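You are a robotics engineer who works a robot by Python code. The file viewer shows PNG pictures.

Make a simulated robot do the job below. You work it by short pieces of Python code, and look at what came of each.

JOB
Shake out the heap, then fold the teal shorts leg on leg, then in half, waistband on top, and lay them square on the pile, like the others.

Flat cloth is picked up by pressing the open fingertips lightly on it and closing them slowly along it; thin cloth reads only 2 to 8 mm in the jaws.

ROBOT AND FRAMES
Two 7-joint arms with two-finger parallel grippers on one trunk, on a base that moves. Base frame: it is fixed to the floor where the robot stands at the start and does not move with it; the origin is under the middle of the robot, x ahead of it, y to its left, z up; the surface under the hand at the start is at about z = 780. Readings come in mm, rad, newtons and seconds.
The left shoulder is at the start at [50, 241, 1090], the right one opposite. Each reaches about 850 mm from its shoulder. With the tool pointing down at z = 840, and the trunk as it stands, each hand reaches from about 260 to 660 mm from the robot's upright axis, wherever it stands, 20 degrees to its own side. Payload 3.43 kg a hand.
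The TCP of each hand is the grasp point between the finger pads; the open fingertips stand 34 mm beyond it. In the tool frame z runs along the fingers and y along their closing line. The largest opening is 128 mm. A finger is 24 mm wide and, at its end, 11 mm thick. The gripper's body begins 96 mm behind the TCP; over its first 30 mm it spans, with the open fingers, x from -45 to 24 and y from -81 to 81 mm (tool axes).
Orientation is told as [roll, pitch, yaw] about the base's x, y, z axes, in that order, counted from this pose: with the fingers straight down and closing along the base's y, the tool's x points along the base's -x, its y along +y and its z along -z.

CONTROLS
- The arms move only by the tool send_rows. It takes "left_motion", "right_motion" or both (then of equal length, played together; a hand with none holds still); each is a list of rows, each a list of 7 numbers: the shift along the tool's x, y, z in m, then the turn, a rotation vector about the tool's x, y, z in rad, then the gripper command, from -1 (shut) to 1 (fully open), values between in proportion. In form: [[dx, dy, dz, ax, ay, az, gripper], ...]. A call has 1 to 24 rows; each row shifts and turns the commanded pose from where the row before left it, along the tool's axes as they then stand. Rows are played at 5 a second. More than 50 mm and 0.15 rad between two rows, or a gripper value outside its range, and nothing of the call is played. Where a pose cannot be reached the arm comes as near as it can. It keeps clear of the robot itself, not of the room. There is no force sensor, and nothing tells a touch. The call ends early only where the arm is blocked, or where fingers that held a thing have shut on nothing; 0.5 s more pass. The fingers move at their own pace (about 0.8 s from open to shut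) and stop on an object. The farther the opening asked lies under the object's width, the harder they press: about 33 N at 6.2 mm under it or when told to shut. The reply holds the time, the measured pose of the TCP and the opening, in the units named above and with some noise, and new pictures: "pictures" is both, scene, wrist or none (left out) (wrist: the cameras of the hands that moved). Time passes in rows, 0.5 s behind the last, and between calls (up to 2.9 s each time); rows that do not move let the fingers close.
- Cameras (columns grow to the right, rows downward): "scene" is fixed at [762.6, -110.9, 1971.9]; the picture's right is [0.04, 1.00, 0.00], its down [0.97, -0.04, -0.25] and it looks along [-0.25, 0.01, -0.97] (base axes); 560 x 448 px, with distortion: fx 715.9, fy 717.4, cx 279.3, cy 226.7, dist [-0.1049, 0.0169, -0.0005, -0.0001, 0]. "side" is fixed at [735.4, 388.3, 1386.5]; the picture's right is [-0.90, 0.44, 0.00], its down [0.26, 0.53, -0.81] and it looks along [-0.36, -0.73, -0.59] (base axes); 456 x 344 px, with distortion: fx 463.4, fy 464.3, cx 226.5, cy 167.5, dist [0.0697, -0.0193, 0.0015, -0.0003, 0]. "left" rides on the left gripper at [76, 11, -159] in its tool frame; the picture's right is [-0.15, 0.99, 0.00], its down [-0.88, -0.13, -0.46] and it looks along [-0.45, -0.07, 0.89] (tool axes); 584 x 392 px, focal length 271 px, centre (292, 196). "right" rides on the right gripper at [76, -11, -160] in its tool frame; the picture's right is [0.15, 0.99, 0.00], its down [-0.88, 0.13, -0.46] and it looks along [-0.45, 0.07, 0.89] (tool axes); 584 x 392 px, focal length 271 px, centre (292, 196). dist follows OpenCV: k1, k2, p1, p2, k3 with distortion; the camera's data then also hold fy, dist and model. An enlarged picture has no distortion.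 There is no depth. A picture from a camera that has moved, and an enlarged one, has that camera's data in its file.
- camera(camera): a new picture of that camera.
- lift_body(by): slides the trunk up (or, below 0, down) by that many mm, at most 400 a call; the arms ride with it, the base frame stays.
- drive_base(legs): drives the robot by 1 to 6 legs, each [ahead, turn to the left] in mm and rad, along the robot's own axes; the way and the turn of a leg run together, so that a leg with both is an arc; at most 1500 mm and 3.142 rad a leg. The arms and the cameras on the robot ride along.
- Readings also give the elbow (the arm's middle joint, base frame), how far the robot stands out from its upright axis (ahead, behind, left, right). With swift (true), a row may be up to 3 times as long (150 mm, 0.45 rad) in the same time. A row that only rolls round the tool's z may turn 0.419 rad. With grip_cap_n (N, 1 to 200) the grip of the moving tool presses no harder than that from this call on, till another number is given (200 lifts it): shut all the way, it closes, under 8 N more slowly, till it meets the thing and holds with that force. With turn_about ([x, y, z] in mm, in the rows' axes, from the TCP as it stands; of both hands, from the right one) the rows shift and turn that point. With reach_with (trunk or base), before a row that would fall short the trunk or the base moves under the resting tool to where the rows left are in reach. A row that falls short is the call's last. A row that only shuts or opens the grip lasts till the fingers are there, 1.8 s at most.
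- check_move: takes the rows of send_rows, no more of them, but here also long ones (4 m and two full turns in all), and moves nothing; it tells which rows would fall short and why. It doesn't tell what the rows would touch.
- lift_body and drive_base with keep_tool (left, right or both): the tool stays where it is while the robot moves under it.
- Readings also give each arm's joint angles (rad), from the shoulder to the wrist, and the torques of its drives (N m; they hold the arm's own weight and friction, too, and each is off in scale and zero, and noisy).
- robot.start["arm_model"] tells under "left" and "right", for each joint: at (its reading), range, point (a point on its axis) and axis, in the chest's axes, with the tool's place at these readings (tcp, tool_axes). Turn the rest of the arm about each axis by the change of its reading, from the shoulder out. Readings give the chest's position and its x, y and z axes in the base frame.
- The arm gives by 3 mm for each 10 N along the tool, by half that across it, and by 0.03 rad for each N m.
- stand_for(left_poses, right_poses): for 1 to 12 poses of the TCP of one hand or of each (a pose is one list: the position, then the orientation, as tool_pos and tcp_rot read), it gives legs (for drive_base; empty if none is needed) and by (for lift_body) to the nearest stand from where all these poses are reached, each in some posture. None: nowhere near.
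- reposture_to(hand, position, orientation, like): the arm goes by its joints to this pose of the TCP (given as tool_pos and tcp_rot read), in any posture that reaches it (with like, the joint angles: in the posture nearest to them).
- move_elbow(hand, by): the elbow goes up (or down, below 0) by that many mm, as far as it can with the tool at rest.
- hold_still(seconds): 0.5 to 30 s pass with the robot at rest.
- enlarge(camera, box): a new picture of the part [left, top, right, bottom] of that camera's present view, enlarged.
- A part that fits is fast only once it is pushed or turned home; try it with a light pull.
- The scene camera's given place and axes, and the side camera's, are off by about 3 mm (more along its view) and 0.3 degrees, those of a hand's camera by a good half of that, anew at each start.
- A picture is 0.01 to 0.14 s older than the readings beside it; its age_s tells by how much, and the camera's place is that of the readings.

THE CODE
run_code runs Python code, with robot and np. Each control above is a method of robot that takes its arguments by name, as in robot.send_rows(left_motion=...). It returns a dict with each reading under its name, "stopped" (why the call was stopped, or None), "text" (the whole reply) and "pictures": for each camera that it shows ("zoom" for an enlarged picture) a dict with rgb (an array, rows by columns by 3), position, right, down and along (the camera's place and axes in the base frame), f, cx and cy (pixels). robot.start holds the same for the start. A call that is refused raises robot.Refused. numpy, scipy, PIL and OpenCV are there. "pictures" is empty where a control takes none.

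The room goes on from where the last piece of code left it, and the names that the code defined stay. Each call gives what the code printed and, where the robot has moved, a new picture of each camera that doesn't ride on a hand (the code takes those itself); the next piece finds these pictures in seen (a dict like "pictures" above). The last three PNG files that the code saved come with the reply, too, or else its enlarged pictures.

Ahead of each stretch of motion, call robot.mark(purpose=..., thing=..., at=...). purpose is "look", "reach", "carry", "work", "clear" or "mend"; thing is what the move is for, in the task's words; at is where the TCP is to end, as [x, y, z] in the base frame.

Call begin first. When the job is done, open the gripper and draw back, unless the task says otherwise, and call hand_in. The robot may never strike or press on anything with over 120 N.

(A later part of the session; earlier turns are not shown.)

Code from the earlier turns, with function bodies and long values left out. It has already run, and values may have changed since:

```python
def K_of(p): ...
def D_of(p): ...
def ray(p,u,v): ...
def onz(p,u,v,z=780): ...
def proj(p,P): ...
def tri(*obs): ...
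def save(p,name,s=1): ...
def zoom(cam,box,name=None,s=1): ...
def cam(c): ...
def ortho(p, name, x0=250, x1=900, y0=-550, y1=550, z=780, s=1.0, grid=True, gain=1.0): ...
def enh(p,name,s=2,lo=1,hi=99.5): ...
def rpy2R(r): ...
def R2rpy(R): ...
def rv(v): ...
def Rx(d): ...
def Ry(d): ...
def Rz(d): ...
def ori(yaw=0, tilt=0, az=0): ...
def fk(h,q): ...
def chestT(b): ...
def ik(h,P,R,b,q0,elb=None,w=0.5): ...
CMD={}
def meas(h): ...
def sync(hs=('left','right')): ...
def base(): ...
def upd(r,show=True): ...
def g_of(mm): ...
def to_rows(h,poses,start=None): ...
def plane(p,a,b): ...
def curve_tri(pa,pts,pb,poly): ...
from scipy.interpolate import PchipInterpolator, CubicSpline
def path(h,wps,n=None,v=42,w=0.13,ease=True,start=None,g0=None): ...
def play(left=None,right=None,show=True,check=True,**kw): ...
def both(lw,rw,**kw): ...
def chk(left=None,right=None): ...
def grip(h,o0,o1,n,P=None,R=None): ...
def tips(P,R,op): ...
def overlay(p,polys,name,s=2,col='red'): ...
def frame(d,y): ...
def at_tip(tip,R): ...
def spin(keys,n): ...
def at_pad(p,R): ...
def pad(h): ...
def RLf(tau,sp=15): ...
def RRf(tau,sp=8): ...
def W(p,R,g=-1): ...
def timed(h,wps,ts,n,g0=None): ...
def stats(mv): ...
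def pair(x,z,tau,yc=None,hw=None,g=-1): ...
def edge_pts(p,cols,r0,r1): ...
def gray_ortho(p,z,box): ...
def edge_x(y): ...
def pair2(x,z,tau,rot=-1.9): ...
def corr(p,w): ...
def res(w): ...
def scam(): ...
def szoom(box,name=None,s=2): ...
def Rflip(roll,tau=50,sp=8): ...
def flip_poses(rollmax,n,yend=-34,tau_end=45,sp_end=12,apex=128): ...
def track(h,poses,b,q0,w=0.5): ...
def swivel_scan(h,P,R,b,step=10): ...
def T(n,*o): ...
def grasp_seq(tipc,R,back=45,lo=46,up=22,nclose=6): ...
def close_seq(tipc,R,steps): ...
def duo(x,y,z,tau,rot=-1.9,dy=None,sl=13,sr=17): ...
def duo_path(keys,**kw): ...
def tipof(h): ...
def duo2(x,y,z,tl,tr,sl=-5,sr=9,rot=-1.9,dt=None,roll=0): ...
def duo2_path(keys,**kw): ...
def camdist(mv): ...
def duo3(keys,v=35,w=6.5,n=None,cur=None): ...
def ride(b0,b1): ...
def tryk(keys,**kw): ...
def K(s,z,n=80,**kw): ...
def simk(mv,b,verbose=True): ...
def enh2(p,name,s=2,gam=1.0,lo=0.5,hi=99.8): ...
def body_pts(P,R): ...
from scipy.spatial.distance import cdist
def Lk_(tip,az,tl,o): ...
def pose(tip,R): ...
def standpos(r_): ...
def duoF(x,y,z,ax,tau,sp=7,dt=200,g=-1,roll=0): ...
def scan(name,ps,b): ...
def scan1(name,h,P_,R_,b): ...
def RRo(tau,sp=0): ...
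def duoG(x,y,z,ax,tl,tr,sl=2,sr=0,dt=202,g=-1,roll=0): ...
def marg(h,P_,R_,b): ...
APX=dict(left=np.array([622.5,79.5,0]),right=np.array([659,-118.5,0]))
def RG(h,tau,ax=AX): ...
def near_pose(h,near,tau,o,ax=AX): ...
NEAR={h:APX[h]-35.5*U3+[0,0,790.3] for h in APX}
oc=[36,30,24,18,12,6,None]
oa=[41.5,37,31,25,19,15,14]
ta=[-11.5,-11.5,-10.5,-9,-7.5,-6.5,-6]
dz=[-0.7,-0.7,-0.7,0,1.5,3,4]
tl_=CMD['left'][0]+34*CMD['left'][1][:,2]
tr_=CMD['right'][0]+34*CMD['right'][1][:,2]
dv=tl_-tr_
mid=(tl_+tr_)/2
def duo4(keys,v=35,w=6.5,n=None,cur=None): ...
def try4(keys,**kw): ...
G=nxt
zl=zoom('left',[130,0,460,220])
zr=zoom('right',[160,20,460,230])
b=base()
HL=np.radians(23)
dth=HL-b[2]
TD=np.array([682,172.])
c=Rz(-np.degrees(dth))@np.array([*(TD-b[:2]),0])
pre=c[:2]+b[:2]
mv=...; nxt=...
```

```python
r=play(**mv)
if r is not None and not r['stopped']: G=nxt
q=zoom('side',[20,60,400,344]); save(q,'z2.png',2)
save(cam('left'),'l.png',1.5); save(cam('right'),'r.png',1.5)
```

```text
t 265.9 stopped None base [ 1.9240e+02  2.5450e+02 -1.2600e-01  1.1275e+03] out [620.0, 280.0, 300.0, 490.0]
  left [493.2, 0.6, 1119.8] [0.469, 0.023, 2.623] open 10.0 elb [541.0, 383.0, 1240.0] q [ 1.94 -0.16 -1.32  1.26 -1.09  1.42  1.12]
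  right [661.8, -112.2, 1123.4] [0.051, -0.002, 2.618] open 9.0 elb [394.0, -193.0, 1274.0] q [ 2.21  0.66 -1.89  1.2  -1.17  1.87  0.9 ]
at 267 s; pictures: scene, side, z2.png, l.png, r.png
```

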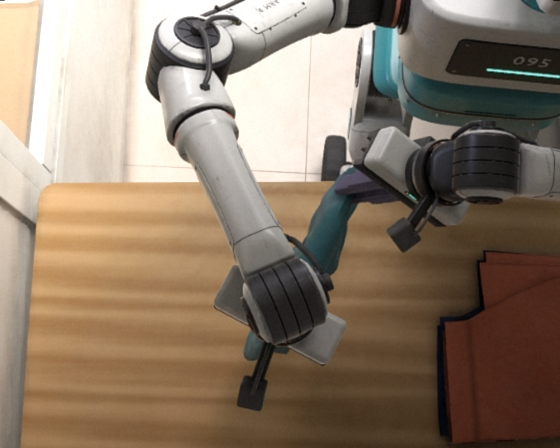

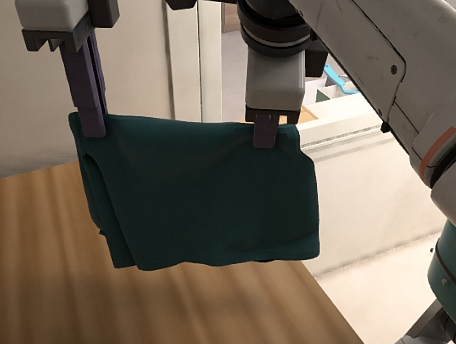

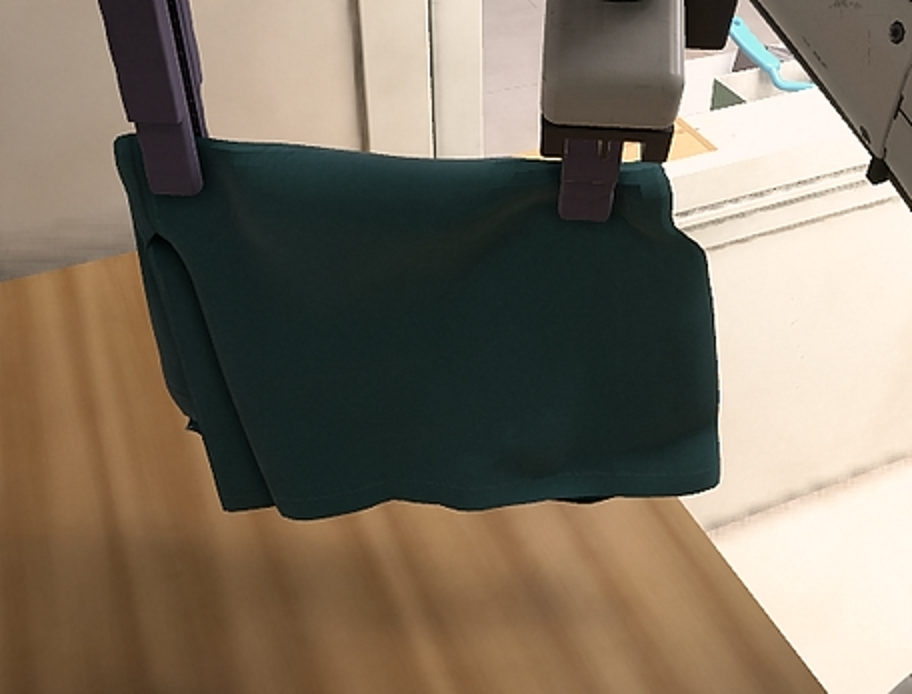

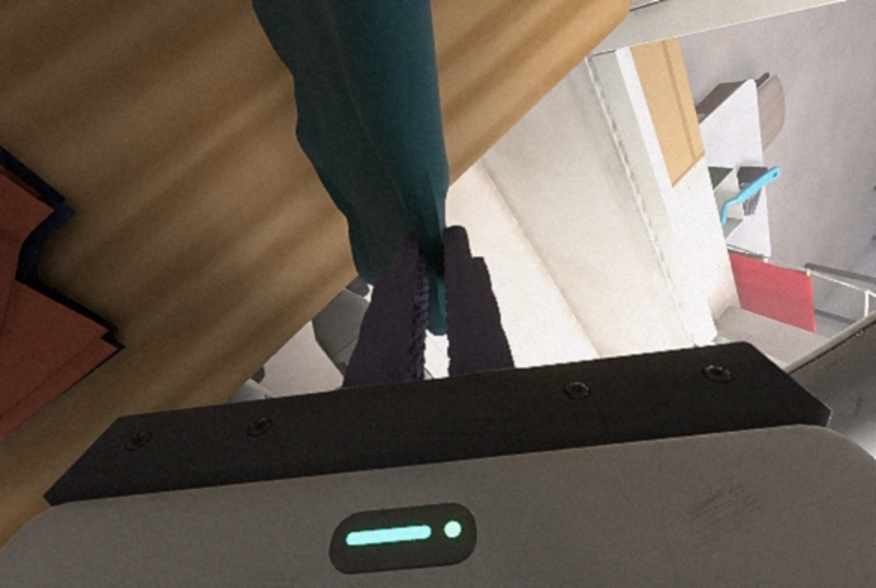

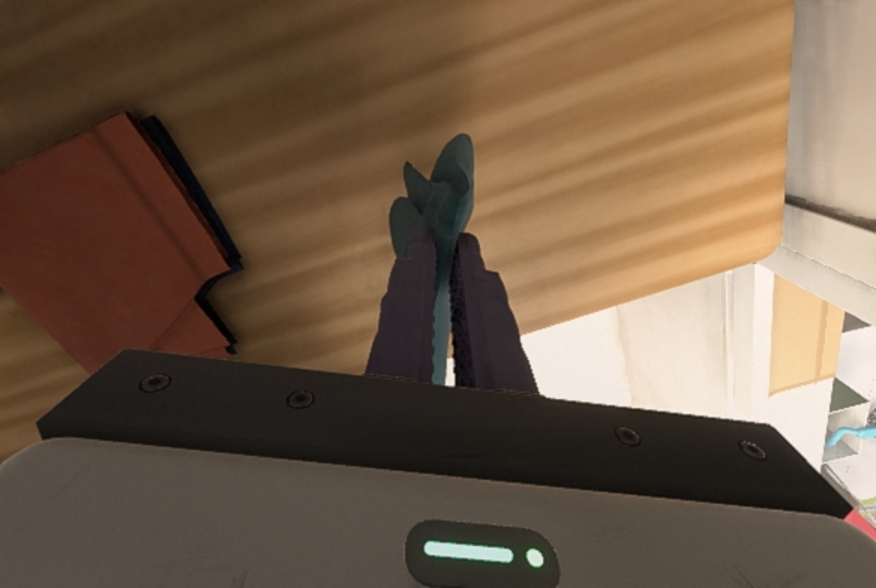

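```python
b0=base().copy()
robot.mark(purpose='carry',thing='folded teal shorts, onto the pile',at=[682,172,1090])
r=upd(robot.drive_base(legs=[[0,float(HL-b0[2])]])); sync()
def syncG():
    tl_=CMD['left'][0]+34*CMD['left'][1][:,2]; tr_=CMD['right'][0]+34*CMD['right'][1][:,2]
    dv=tl_-tr_; mid=(tl_+tr_)/2
    G.update(x=mid[0],y=mid[1],z=mid[2],ax=np.degrees(np.arctan2(-dv[0],dv[1])))
    print(G,[np.round(a[0]-CMD[h][0],1) for a,h in zip(duoG(**G),('left','right'))])
syncG()
Lh=cam('left'); Rh=cam('right'); save(Lh,'l.png',1.5); save(Rh,'r.png',1.5)
Sh_=szoom([340,170,560,448],None); save(Sh_,'z.png',1.8)
```

```text
t 269.2 stopped None base [1.9140e+02 2.5280e+02 4.0200e-01 1.1275e+03] out [620.0, 280.0, 300.0, 490.0]
  left [580.2, 190.1, 1120.2] [0.471, 0.023, -3.124] open 8.4 elb [427.0, 544.0, 1241.0] q [ 1.94 -0.16 -1.32  1.26 -1.09  1.42  1.13]
  right [782.1, 177.7, 1123.7] [0.052, 0.005, -3.135] open 8.6 elb [593.0, -29.0, 1275.0] q [ 2.21  0.66 -1.89  1.21 -1.18  1.87  0.91]
{'x': np.float64(681.724756054846), 'y': np.float64(175.31008011961197), 'z': np.float64(1089.828243500072), 'ax': np.float64(90.35547022617375), 'tl': -27, 'tr': -3, 'sl': 1.5, 'sr': 0, 'dt': np.float64(201.33616167991283), 'roll': 0} [array([-0.1,  0. , -0.1]), array([0.3, 0. , 0.1])]
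at 270 s; pictures: scene, side, l.png, r.png, z.png
```

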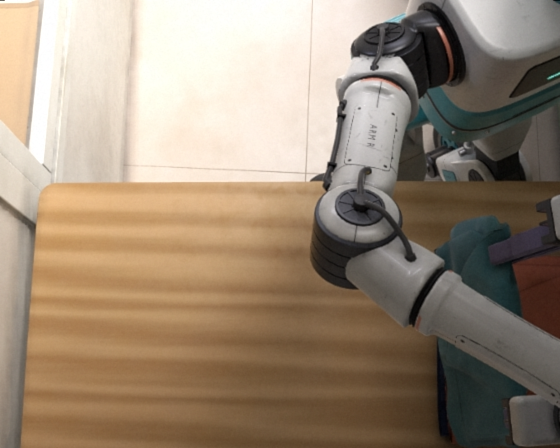

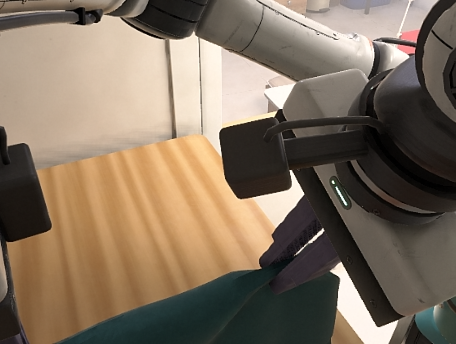

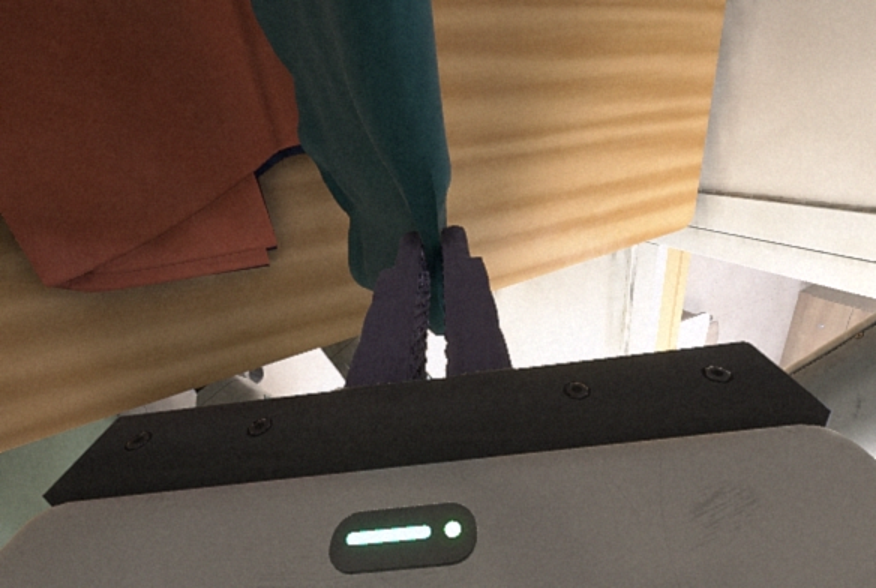

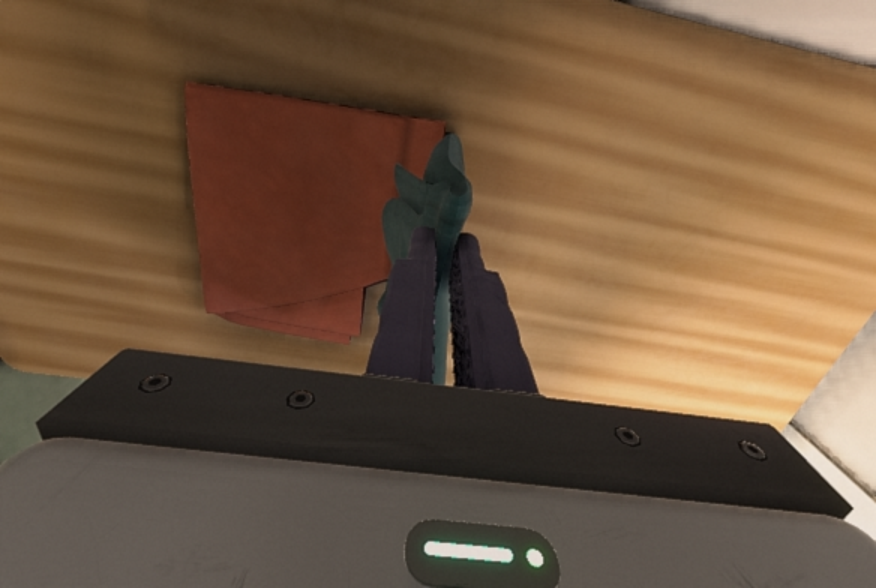

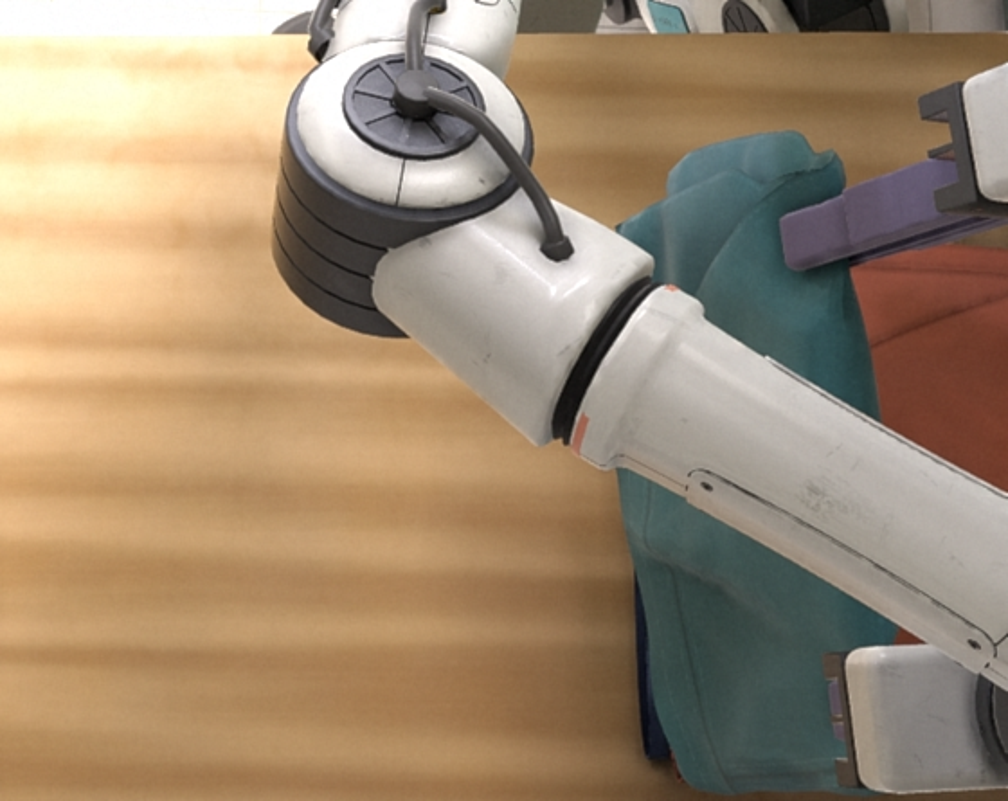

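```python
for nm,(u,v) in dict(fold_far=(187,82),waist_far=(445,122),fold_near=(205,312),hem1=(350,343),hem2=(361,336)).items():
    print('R',nm,onz(Rh,u/1.5,v/1.5,801).round())
for nm,(u,v) in dict(fold_near=(47,286),fold_mid=(0,212),hem1=(270,265),hem2=(277,247)).items():
    print('L',nm,onz(Lh,u/1.5,v/1.5,801).round())
print(T('fold near',(Rh,205/0.75,312/0.75),(Lh,47/0.75,286/0.75)))
zr=zoom('right',[230,70,350,200]); enh(zr,'zr.png',1.8)
ortho(Rh,'o.png',470,880,80,480,z=801,s=2,gain=1.8)
```

```text
R fold_far [824. 427. 801.]
R waist_far [826. 159. 801.]
R fold_near [551. 436. 801.]
R hem1 [524. 246. 801.]
R hem2 [537. 231. 801.]
L fold_near [551. 436. 801.]
L fold_mid [620. 437. 801.]
L hem1 [515. 250. 801.]
L hem2 [532. 237. 801.]
fold near [550.7 436.1 801.2] [0.1 0.1]
[550.72195163 436.11398272 801.158142  ]
at 272 s; pictures: zr.png, o.png
```

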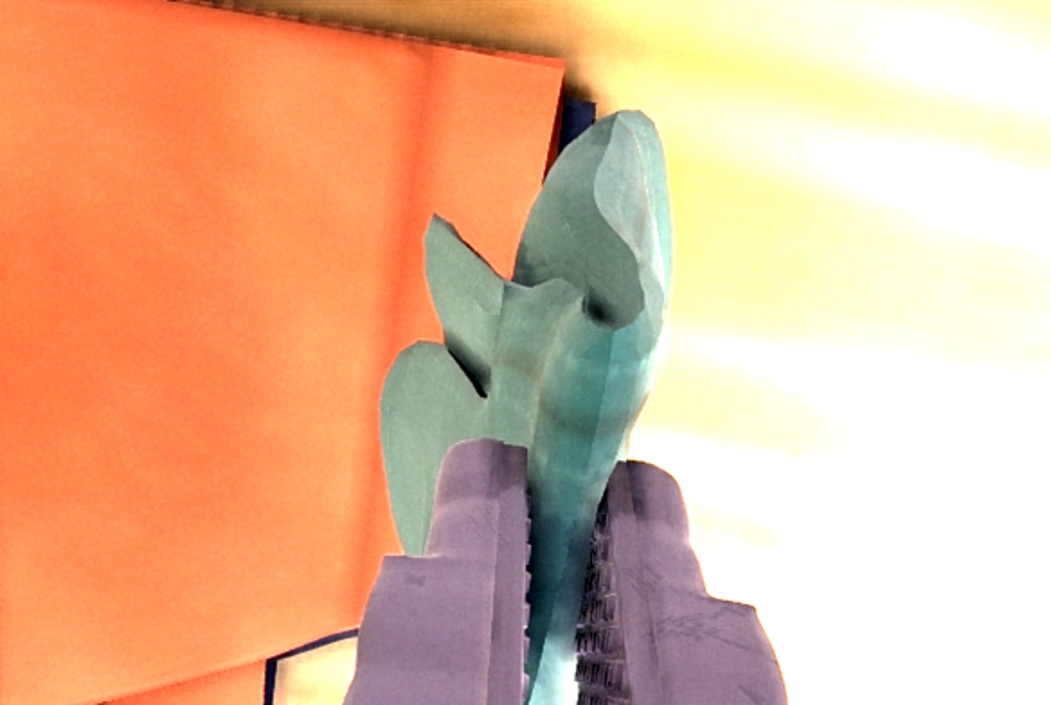

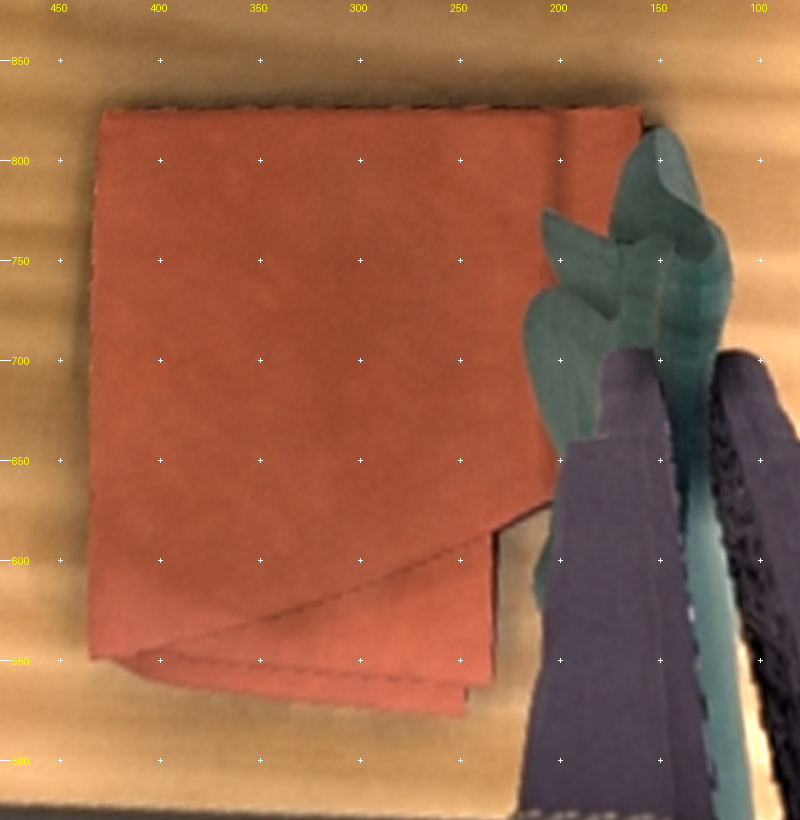

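```python
keysA=[dict(x=683,y=156,z=1045,ax=89.7,tl=-30,tr=-6),dict(y=168,z=1008),dict(y=195,z=986,tl=-28,tr=-7),dict(y=266,z=950,tl=-21,tr=-8)]
mv,nxt=try4(keysA,v=22,w=5)
_=try4(keysA+[dict(y=322,z=902,tl=-14,tr=-7),dict(y=368,z=853,tl=-9,tr=-6),dict(y=398,z=820,tl=-6,tr=-5)],v=30)
r=play(**mv)
if r is not None and not r['stopped']: G=nxt
Lh=cam('left'); Rh=cam('right'); save(Lh,'l.png',1.5); save(Rh,'r.png',1.5)
Sh_=szoom([380,200,560,448],None); save(Sh_,'z.png',1.8)
```

```text
11 66 every row is in reach
14 65 every row is in reach
t 275.0 stopped None base [1.9140e+02 2.5280e+02 4.0200e-01 1.1272e+03] out [660.0, 280.0, 300.0, 430.0]
  left [581.8, 278.8, 981.8] [0.365, 0.021, -3.138] open 8.4 elb [421.0, 620.0, 1181.0] q [ 1.74  0.08 -1.53  1.57 -1.25  1.3   1.08]
  right [783.3, 270.8, 983.0] [0.14, 0.0, 3.136] open 8.6 elb [625.0, 48.0, 1227.0] q [ 1.95  0.45 -1.95  1.2  -1.25  1.64  1.08]
at 275 s; pictures: scene, side, l.png, r.png, z.png
```

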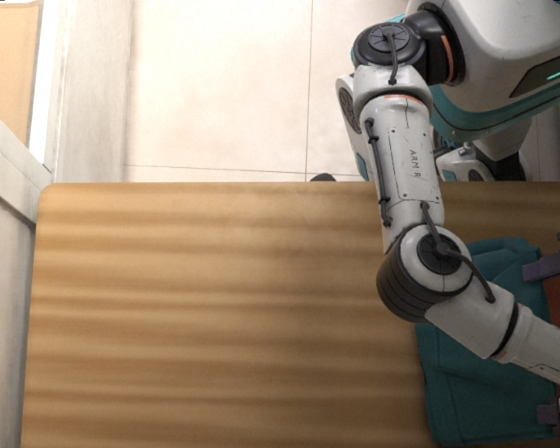

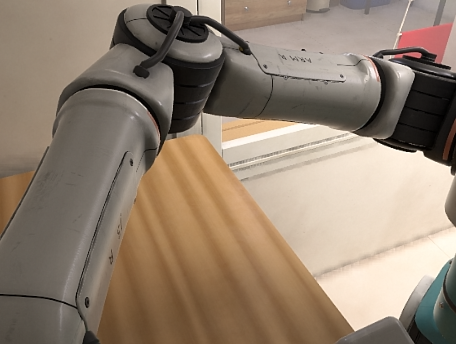

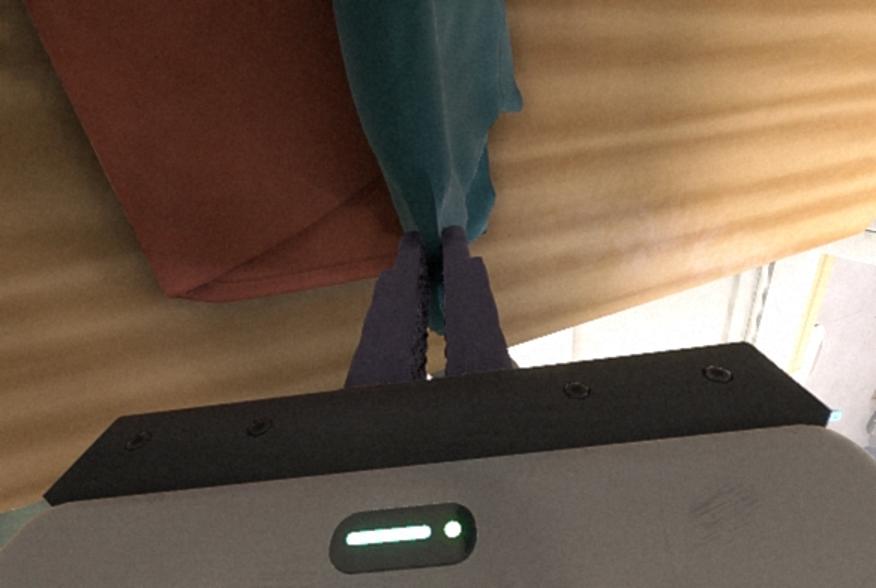

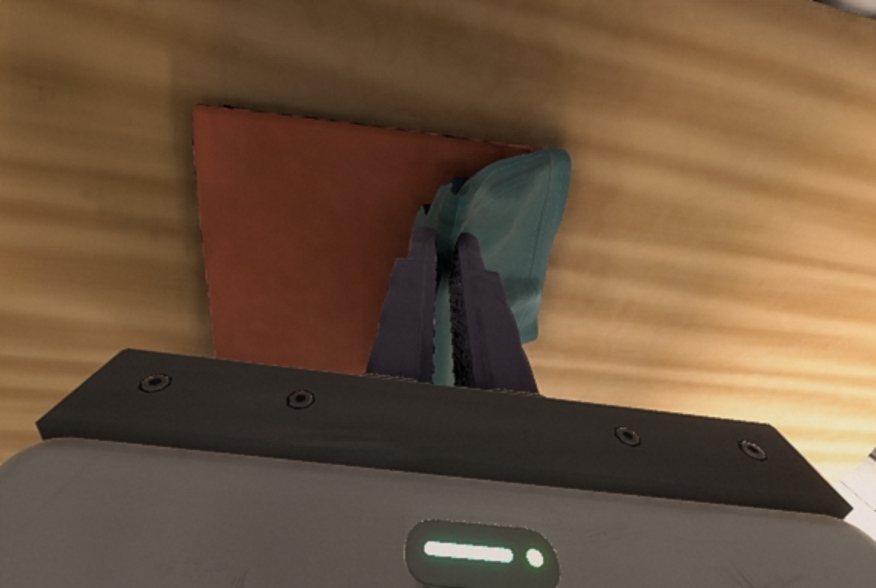

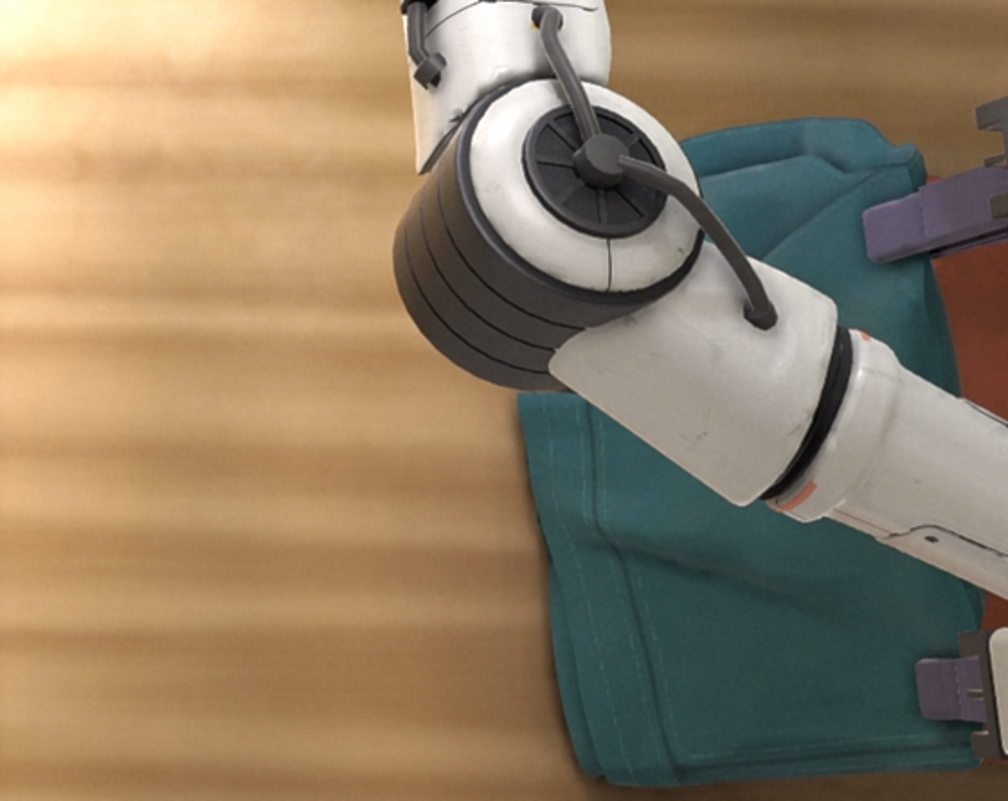

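```python
mv,nxt=try4([dict(y=326,z=900,tl=-12,tr=-7),dict(y=372,z=853,tl=-5,tr=-5),dict(y=398,z=824,tl=-2,tr=-4)],v=24,w=5)
robot.mark(purpose='carry',thing='folded teal shorts, onto the pile',at=[683,398,858])
r=play(**mv)
if r is not None and not r['stopped']: G=nxt
Lh=cam('left'); Rh=cam('right'); save(Lh,'l.png',1.5); save(Rh,'r.png',1.5)
Sh_=szoom([380,200,560,448],None); ortho(Sh_,'o.png',470,860,90,400,z=812,s=2,gain=1.3)
```

```text
9 65 every row is in reach
t 277.5 stopped None base [1.9140e+02 2.5280e+02 4.0200e-01 1.1273e+03] out [700.0, 280.0, 340.0, 320.0]
  left [580.8, 398.2, 860.4] [0.049, 0.031, 3.133] open 9.0 elb [407.0, 653.0, 1155.0] q [ 1.68  0.2  -1.79  1.66 -1.48  1.31  1.03]
  right [782.9, 398.5, 859.4] [0.073, 0.005, 3.138] open 8.8 elb [618.0, 170.0, 1144.0] q [ 1.65  0.07 -1.94  0.76 -1.29  1.44  1.06]
left off by [-0.6 -1.5  2.4]
at 277 s; pictures: scene, side, l.png, r.png, o.png
```

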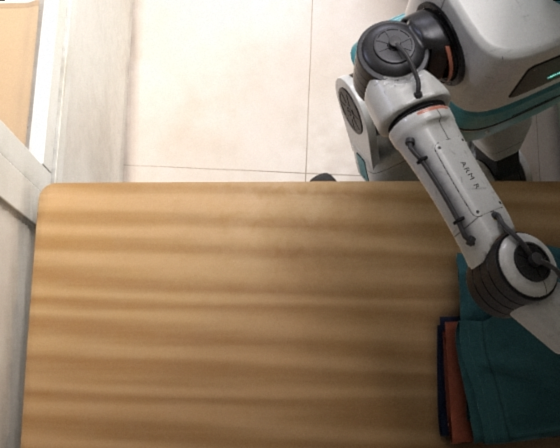

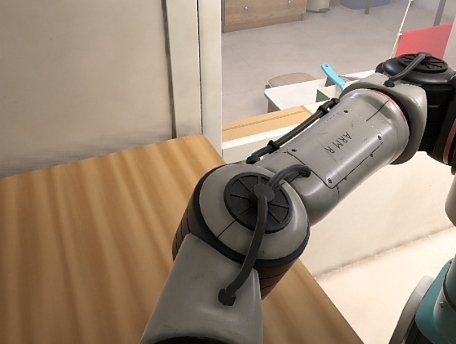

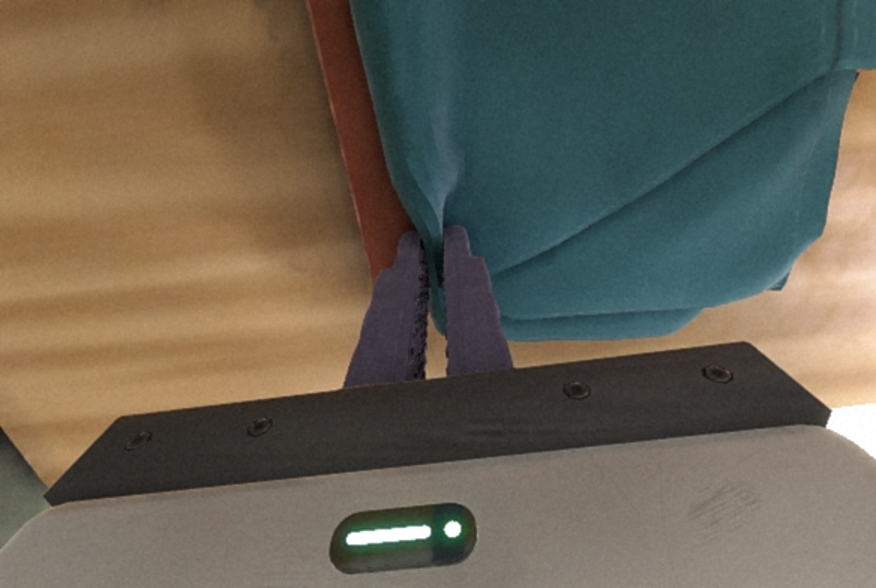

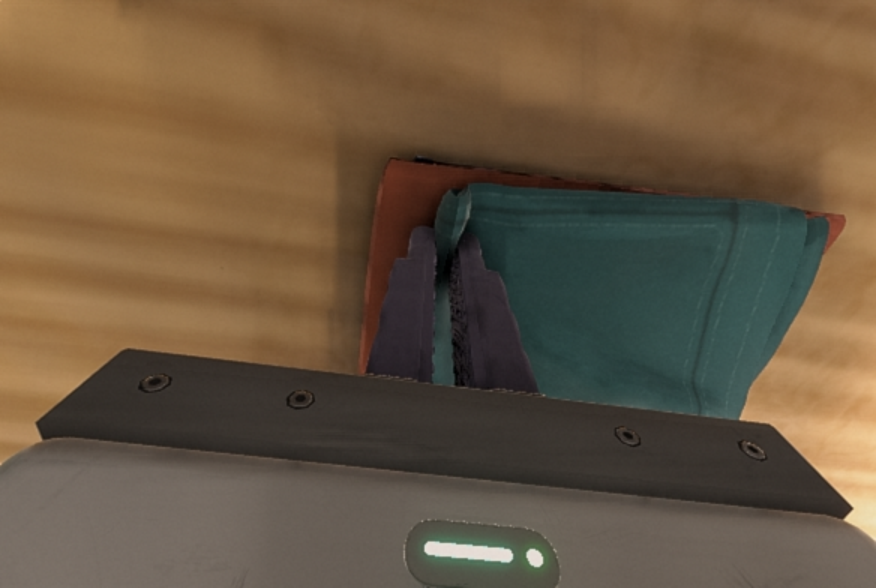

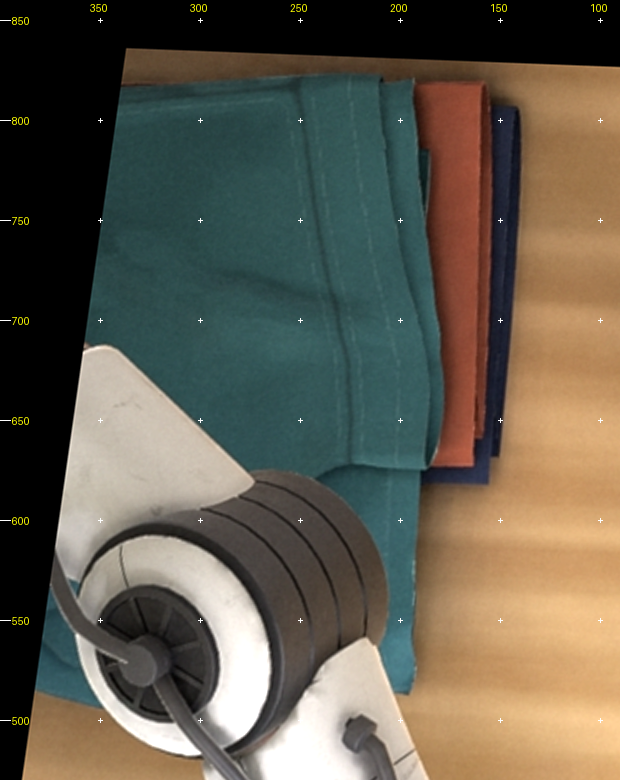

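```python
oc=[18,28,38,46,46,46,46,46,46]; oa=[9,14,24,34,43,46,46,46,46]; dz=[3,4,5,6,7,12,26,48,62]
mv={}
for h in('left','right'):
    P_,R_=CMD[h]; c=R_[:,1]*np.sign(R_[1,1])
    mv[h]=[(P_+c*(a-9)/2+[0,0,z],R_,g_of(o)) for o,a,z in zip(oc,oa,dz)]
chk(**mv)
robot.mark(purpose='clear',thing='folded teal shorts: let go on the pile',at=[683,416,920])
r=play(**mv)
Lh=cam('left'); Rh=cam('right'); save(Lh,'l.png',1.5); save(Rh,'r.png',1.5)
zl=zoom('left',[400,80,584,230]); enh(zl,'zl.png',1.6)
```

```text
every row is in reach
t 279.7 stopped None base [1.9140e+02 2.5280e+02 4.0200e-01 1.1272e+03] out [710.0, 280.0, 360.0, 300.0]
  left [580.8, 418.5, 920.0] [0.033, 0.03, 3.138] open 45.8 elb [394.0, 666.0, 1186.0] q [ 1.77  0.25 -1.72  1.67 -1.39  1.42  0.99]
  right [783.8, 417.9, 918.9] [0.072, 0.002, 3.136] open 46.0 elb [605.0, 194.0, 1166.0] q [ 1.72 -0.01 -1.9   0.61 -1.26  1.57  1.  ]
at 280 s; pictures: scene, side, l.png, r.png, zl.png
```

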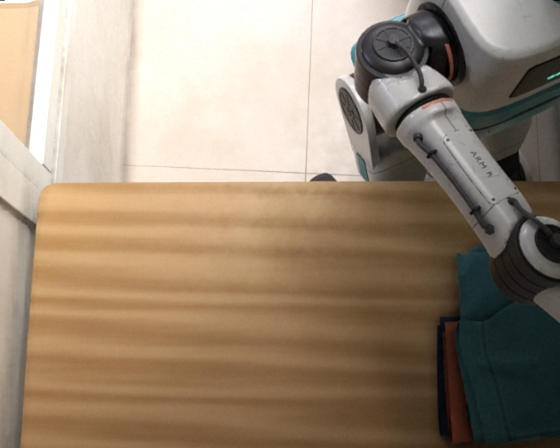

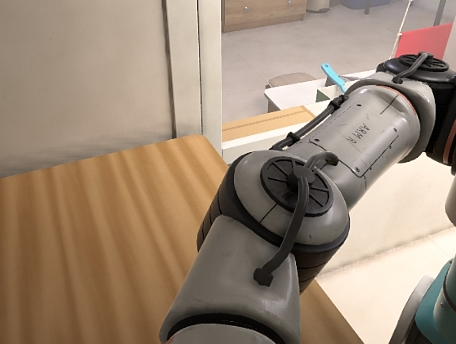

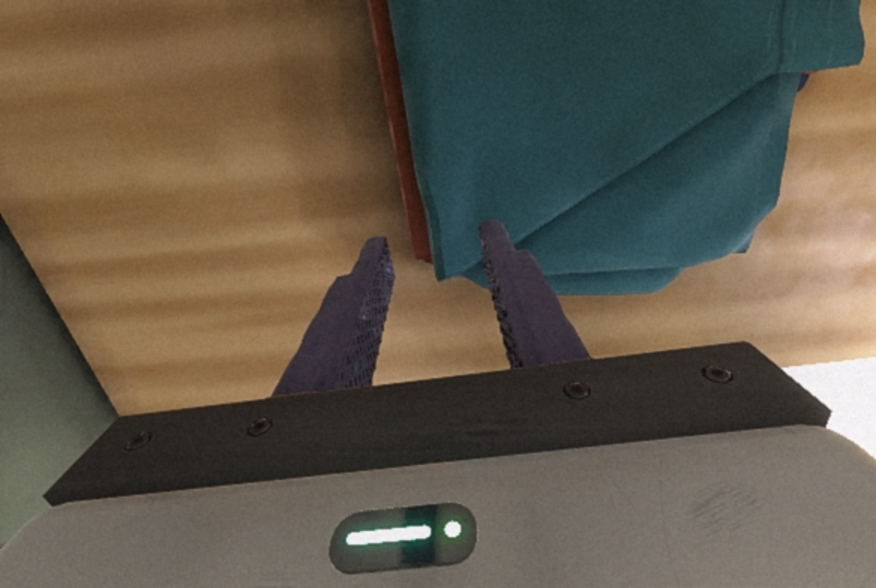

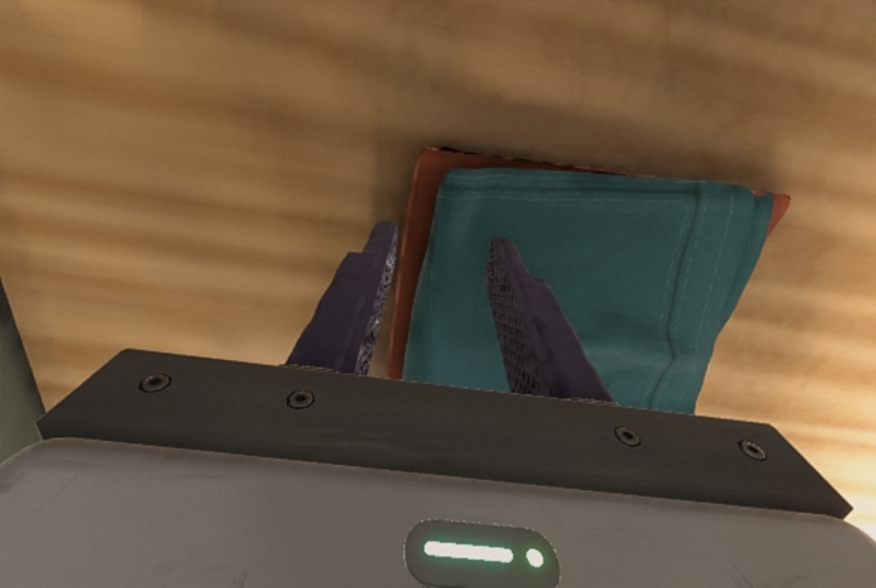

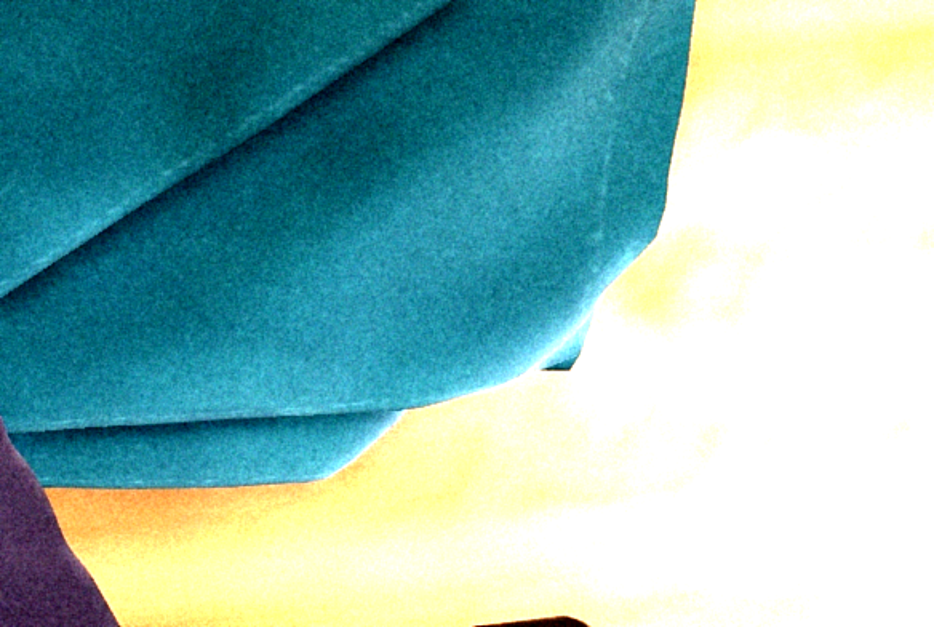

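```python
Pl,Rl_=CMD['left']; Pr,Rr_=CMD['right']
Rl2=Rz(80)@RLf(-6,0); Rr2=Rz(60)@RRo(8,0)
lw=[(Pl+[-8,-20,50],Rl_,0.3),(at_tip([545,320,985],Rl2),Rl2,1)]
rw=[(Pr+[-10,-70,55],Rz(86)@RRo(0,0),0.3),(at_tip([720,150,985],Rz(72)@RRo(4,0)),Rz(72)@RRo(4,0),0.8),(at_tip([620,-40,985],Rr2),Rr2,1)]
mv=dict(left=timed('left',lw,[4,12],14),right=timed('right',rw,[2.6,7.2,12],14)); stats(mv); chk(**mv)
print([int(cdist(body_pts(a[0],a[1]),body_pts(b[0],b[1])).min()) for a,b in zip(mv['left'],mv['right'])])
```

```text
left 14 max step 13.7 0.022
right 14 max step 46.1 0.051
dist [201, 202, 204, 209, 217, 231, 249, 268, 286, 304, 323, 342, 361, 371]
every row is in reach
[65, 69, 74, 67, 70, 88, 114, 133, 143, 156, 172, 190, 210, 220]
at 280 s; pictures: scene, side
```

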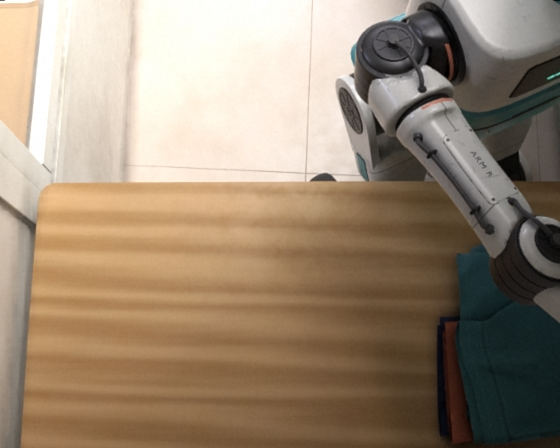

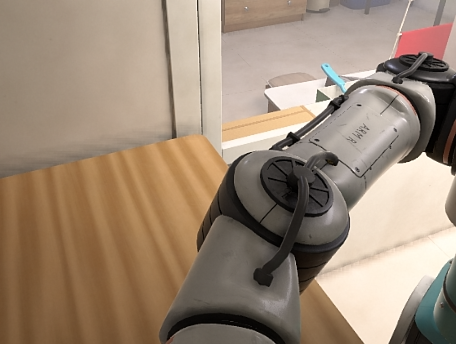

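```python
robot.mark(purpose='clear',thing='folded teal shorts: hands clear of the pile',at=[585,140,1020])
r=play(**mv)
Lh=cam('left'); Rh=cam('right'); save(Lh,'l.png',1.8)
Sh_=szoom([400,225,560,448],None); ortho(Sh_,'o.png',470,860,90,400,z=812,s=2.2,gain=1.3)
zz=szoom([440,230,540,330],None); enh2(zz,'z.png',1.8)
```

```text
t 283.0 stopped None base [1.9140e+02 2.5280e+02 4.0200e-01 1.1276e+03] out [450.0, 280.0, 300.0, 600.0]
  left [545.3, 323.8, 1019.1] [0.106, 0.002, 2.964] open 125.8 elb [409.0, 613.0, 1232.0] q [ 1.91  0.08 -1.53  1.61 -1.17  1.53  0.97]
  right [616.6, -44.5, 1019.2] [-0.141, 0.0, 2.616] open 127.6 elb [417.0, -244.0, 1085.0] q [ 2.36  1.82 -1.76  2.16 -1.34  2.01  1.37]
at 283 s; pictures: scene, side, l.png, o.png, z.png
```

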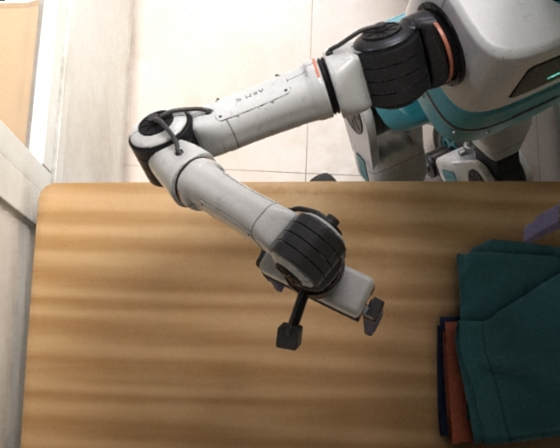

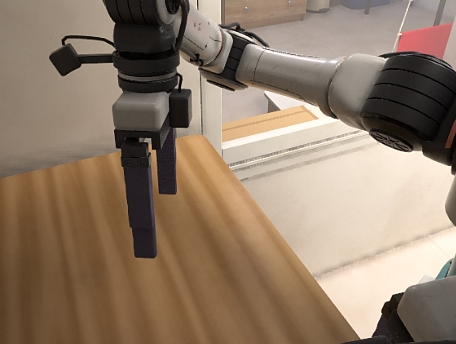

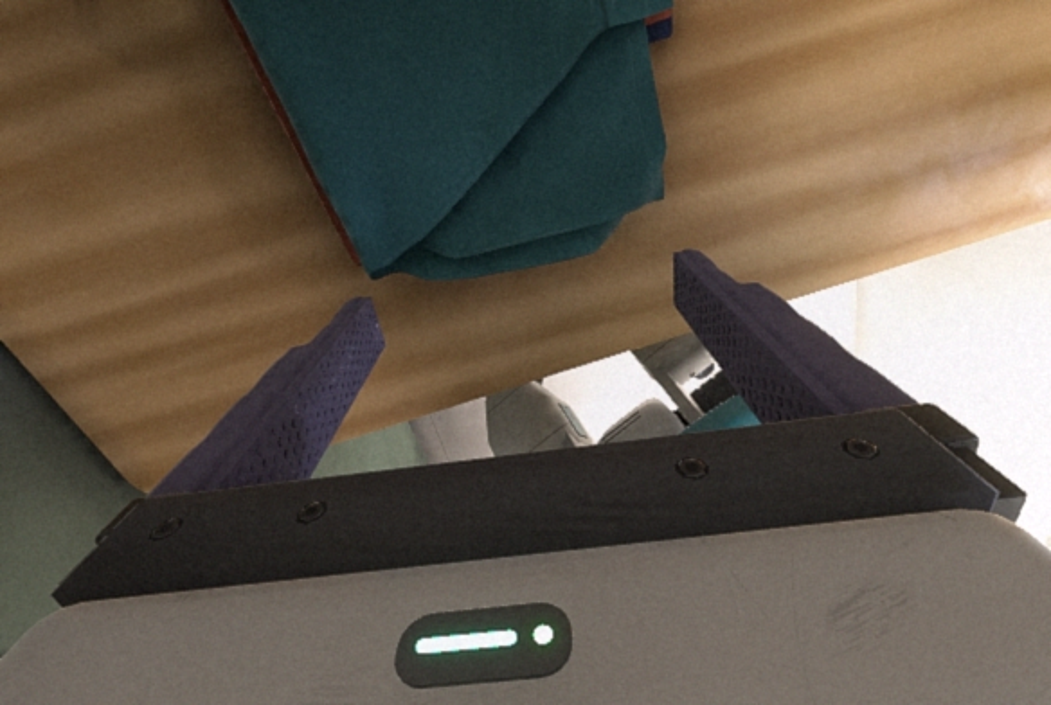

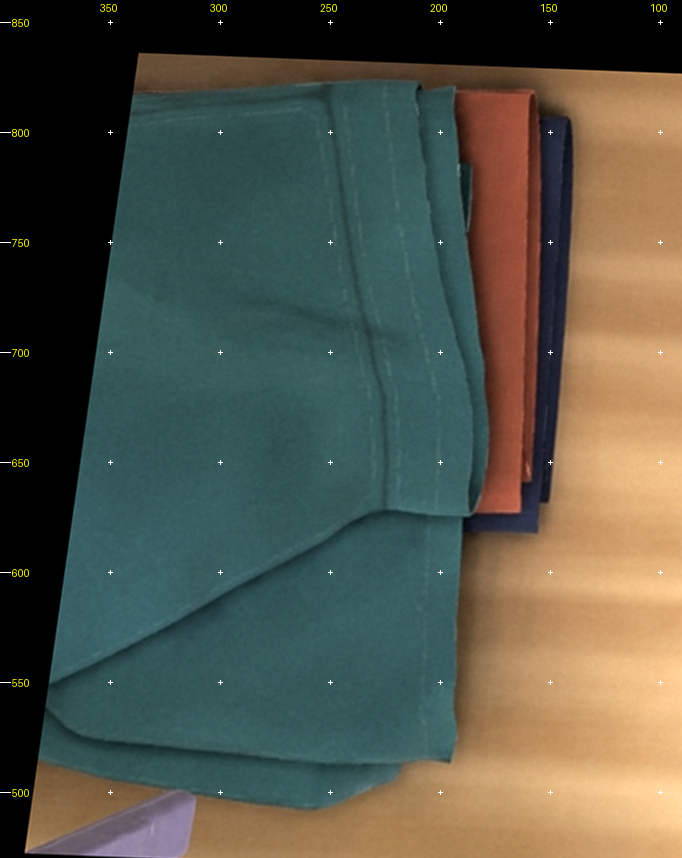

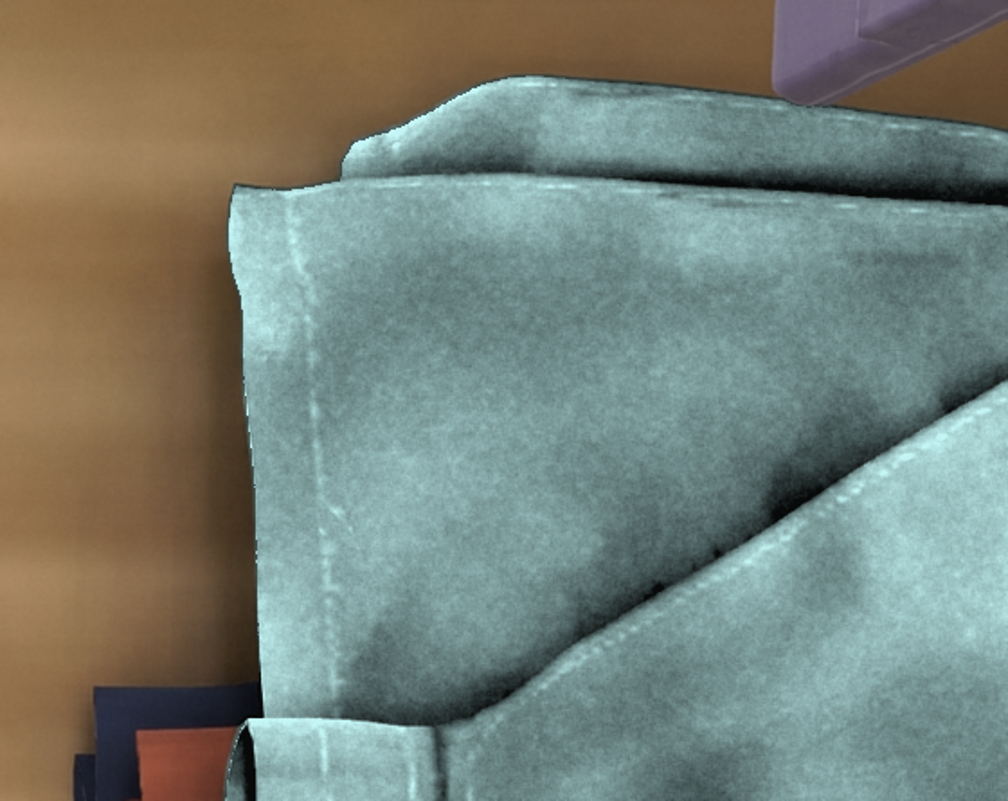

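```python
save(Rh,'r.png',1.5)
zl=zoom('left',[290,70,390,160]); enh2(zl,'zl.png',1.6)
zs_=szoom([458,234,508,264],None); enh2(zs_,'z.png',1.6)
for nm,(u,v,z) in dict(fold_near=(372,277,818),fold_far=(232,2,820),hem_top=(664,199,785),low_bend=(598,250,797)).items(): print(nm,onz(Lh,u/1.8,v/1.8,z).round())
print(T('top corner',(Lh,664/0.9,199/0.9),(zz,234/0.9,185/0.9)))
print(T('low bend',(Lh,598/0.9,250/0.9),(zz,505/0.9,77/0.9)))
```

```text
fold_near [541. 424. 818.]
fold_far [718. 424. 820.]
hem_top [512. 190. 785.]
low_bend [495. 254. 797.]
top corner [515.4 197.  805.5] [2.5 2.5]
[515.37225244 197.0261868  805.53645447]
low bend [494.8 256.2 806.6] [2.9 2.9]
[494.83842493 256.17061687 806.57717676]
at 283 s; pictures: r.png, zl.png, z.png
```

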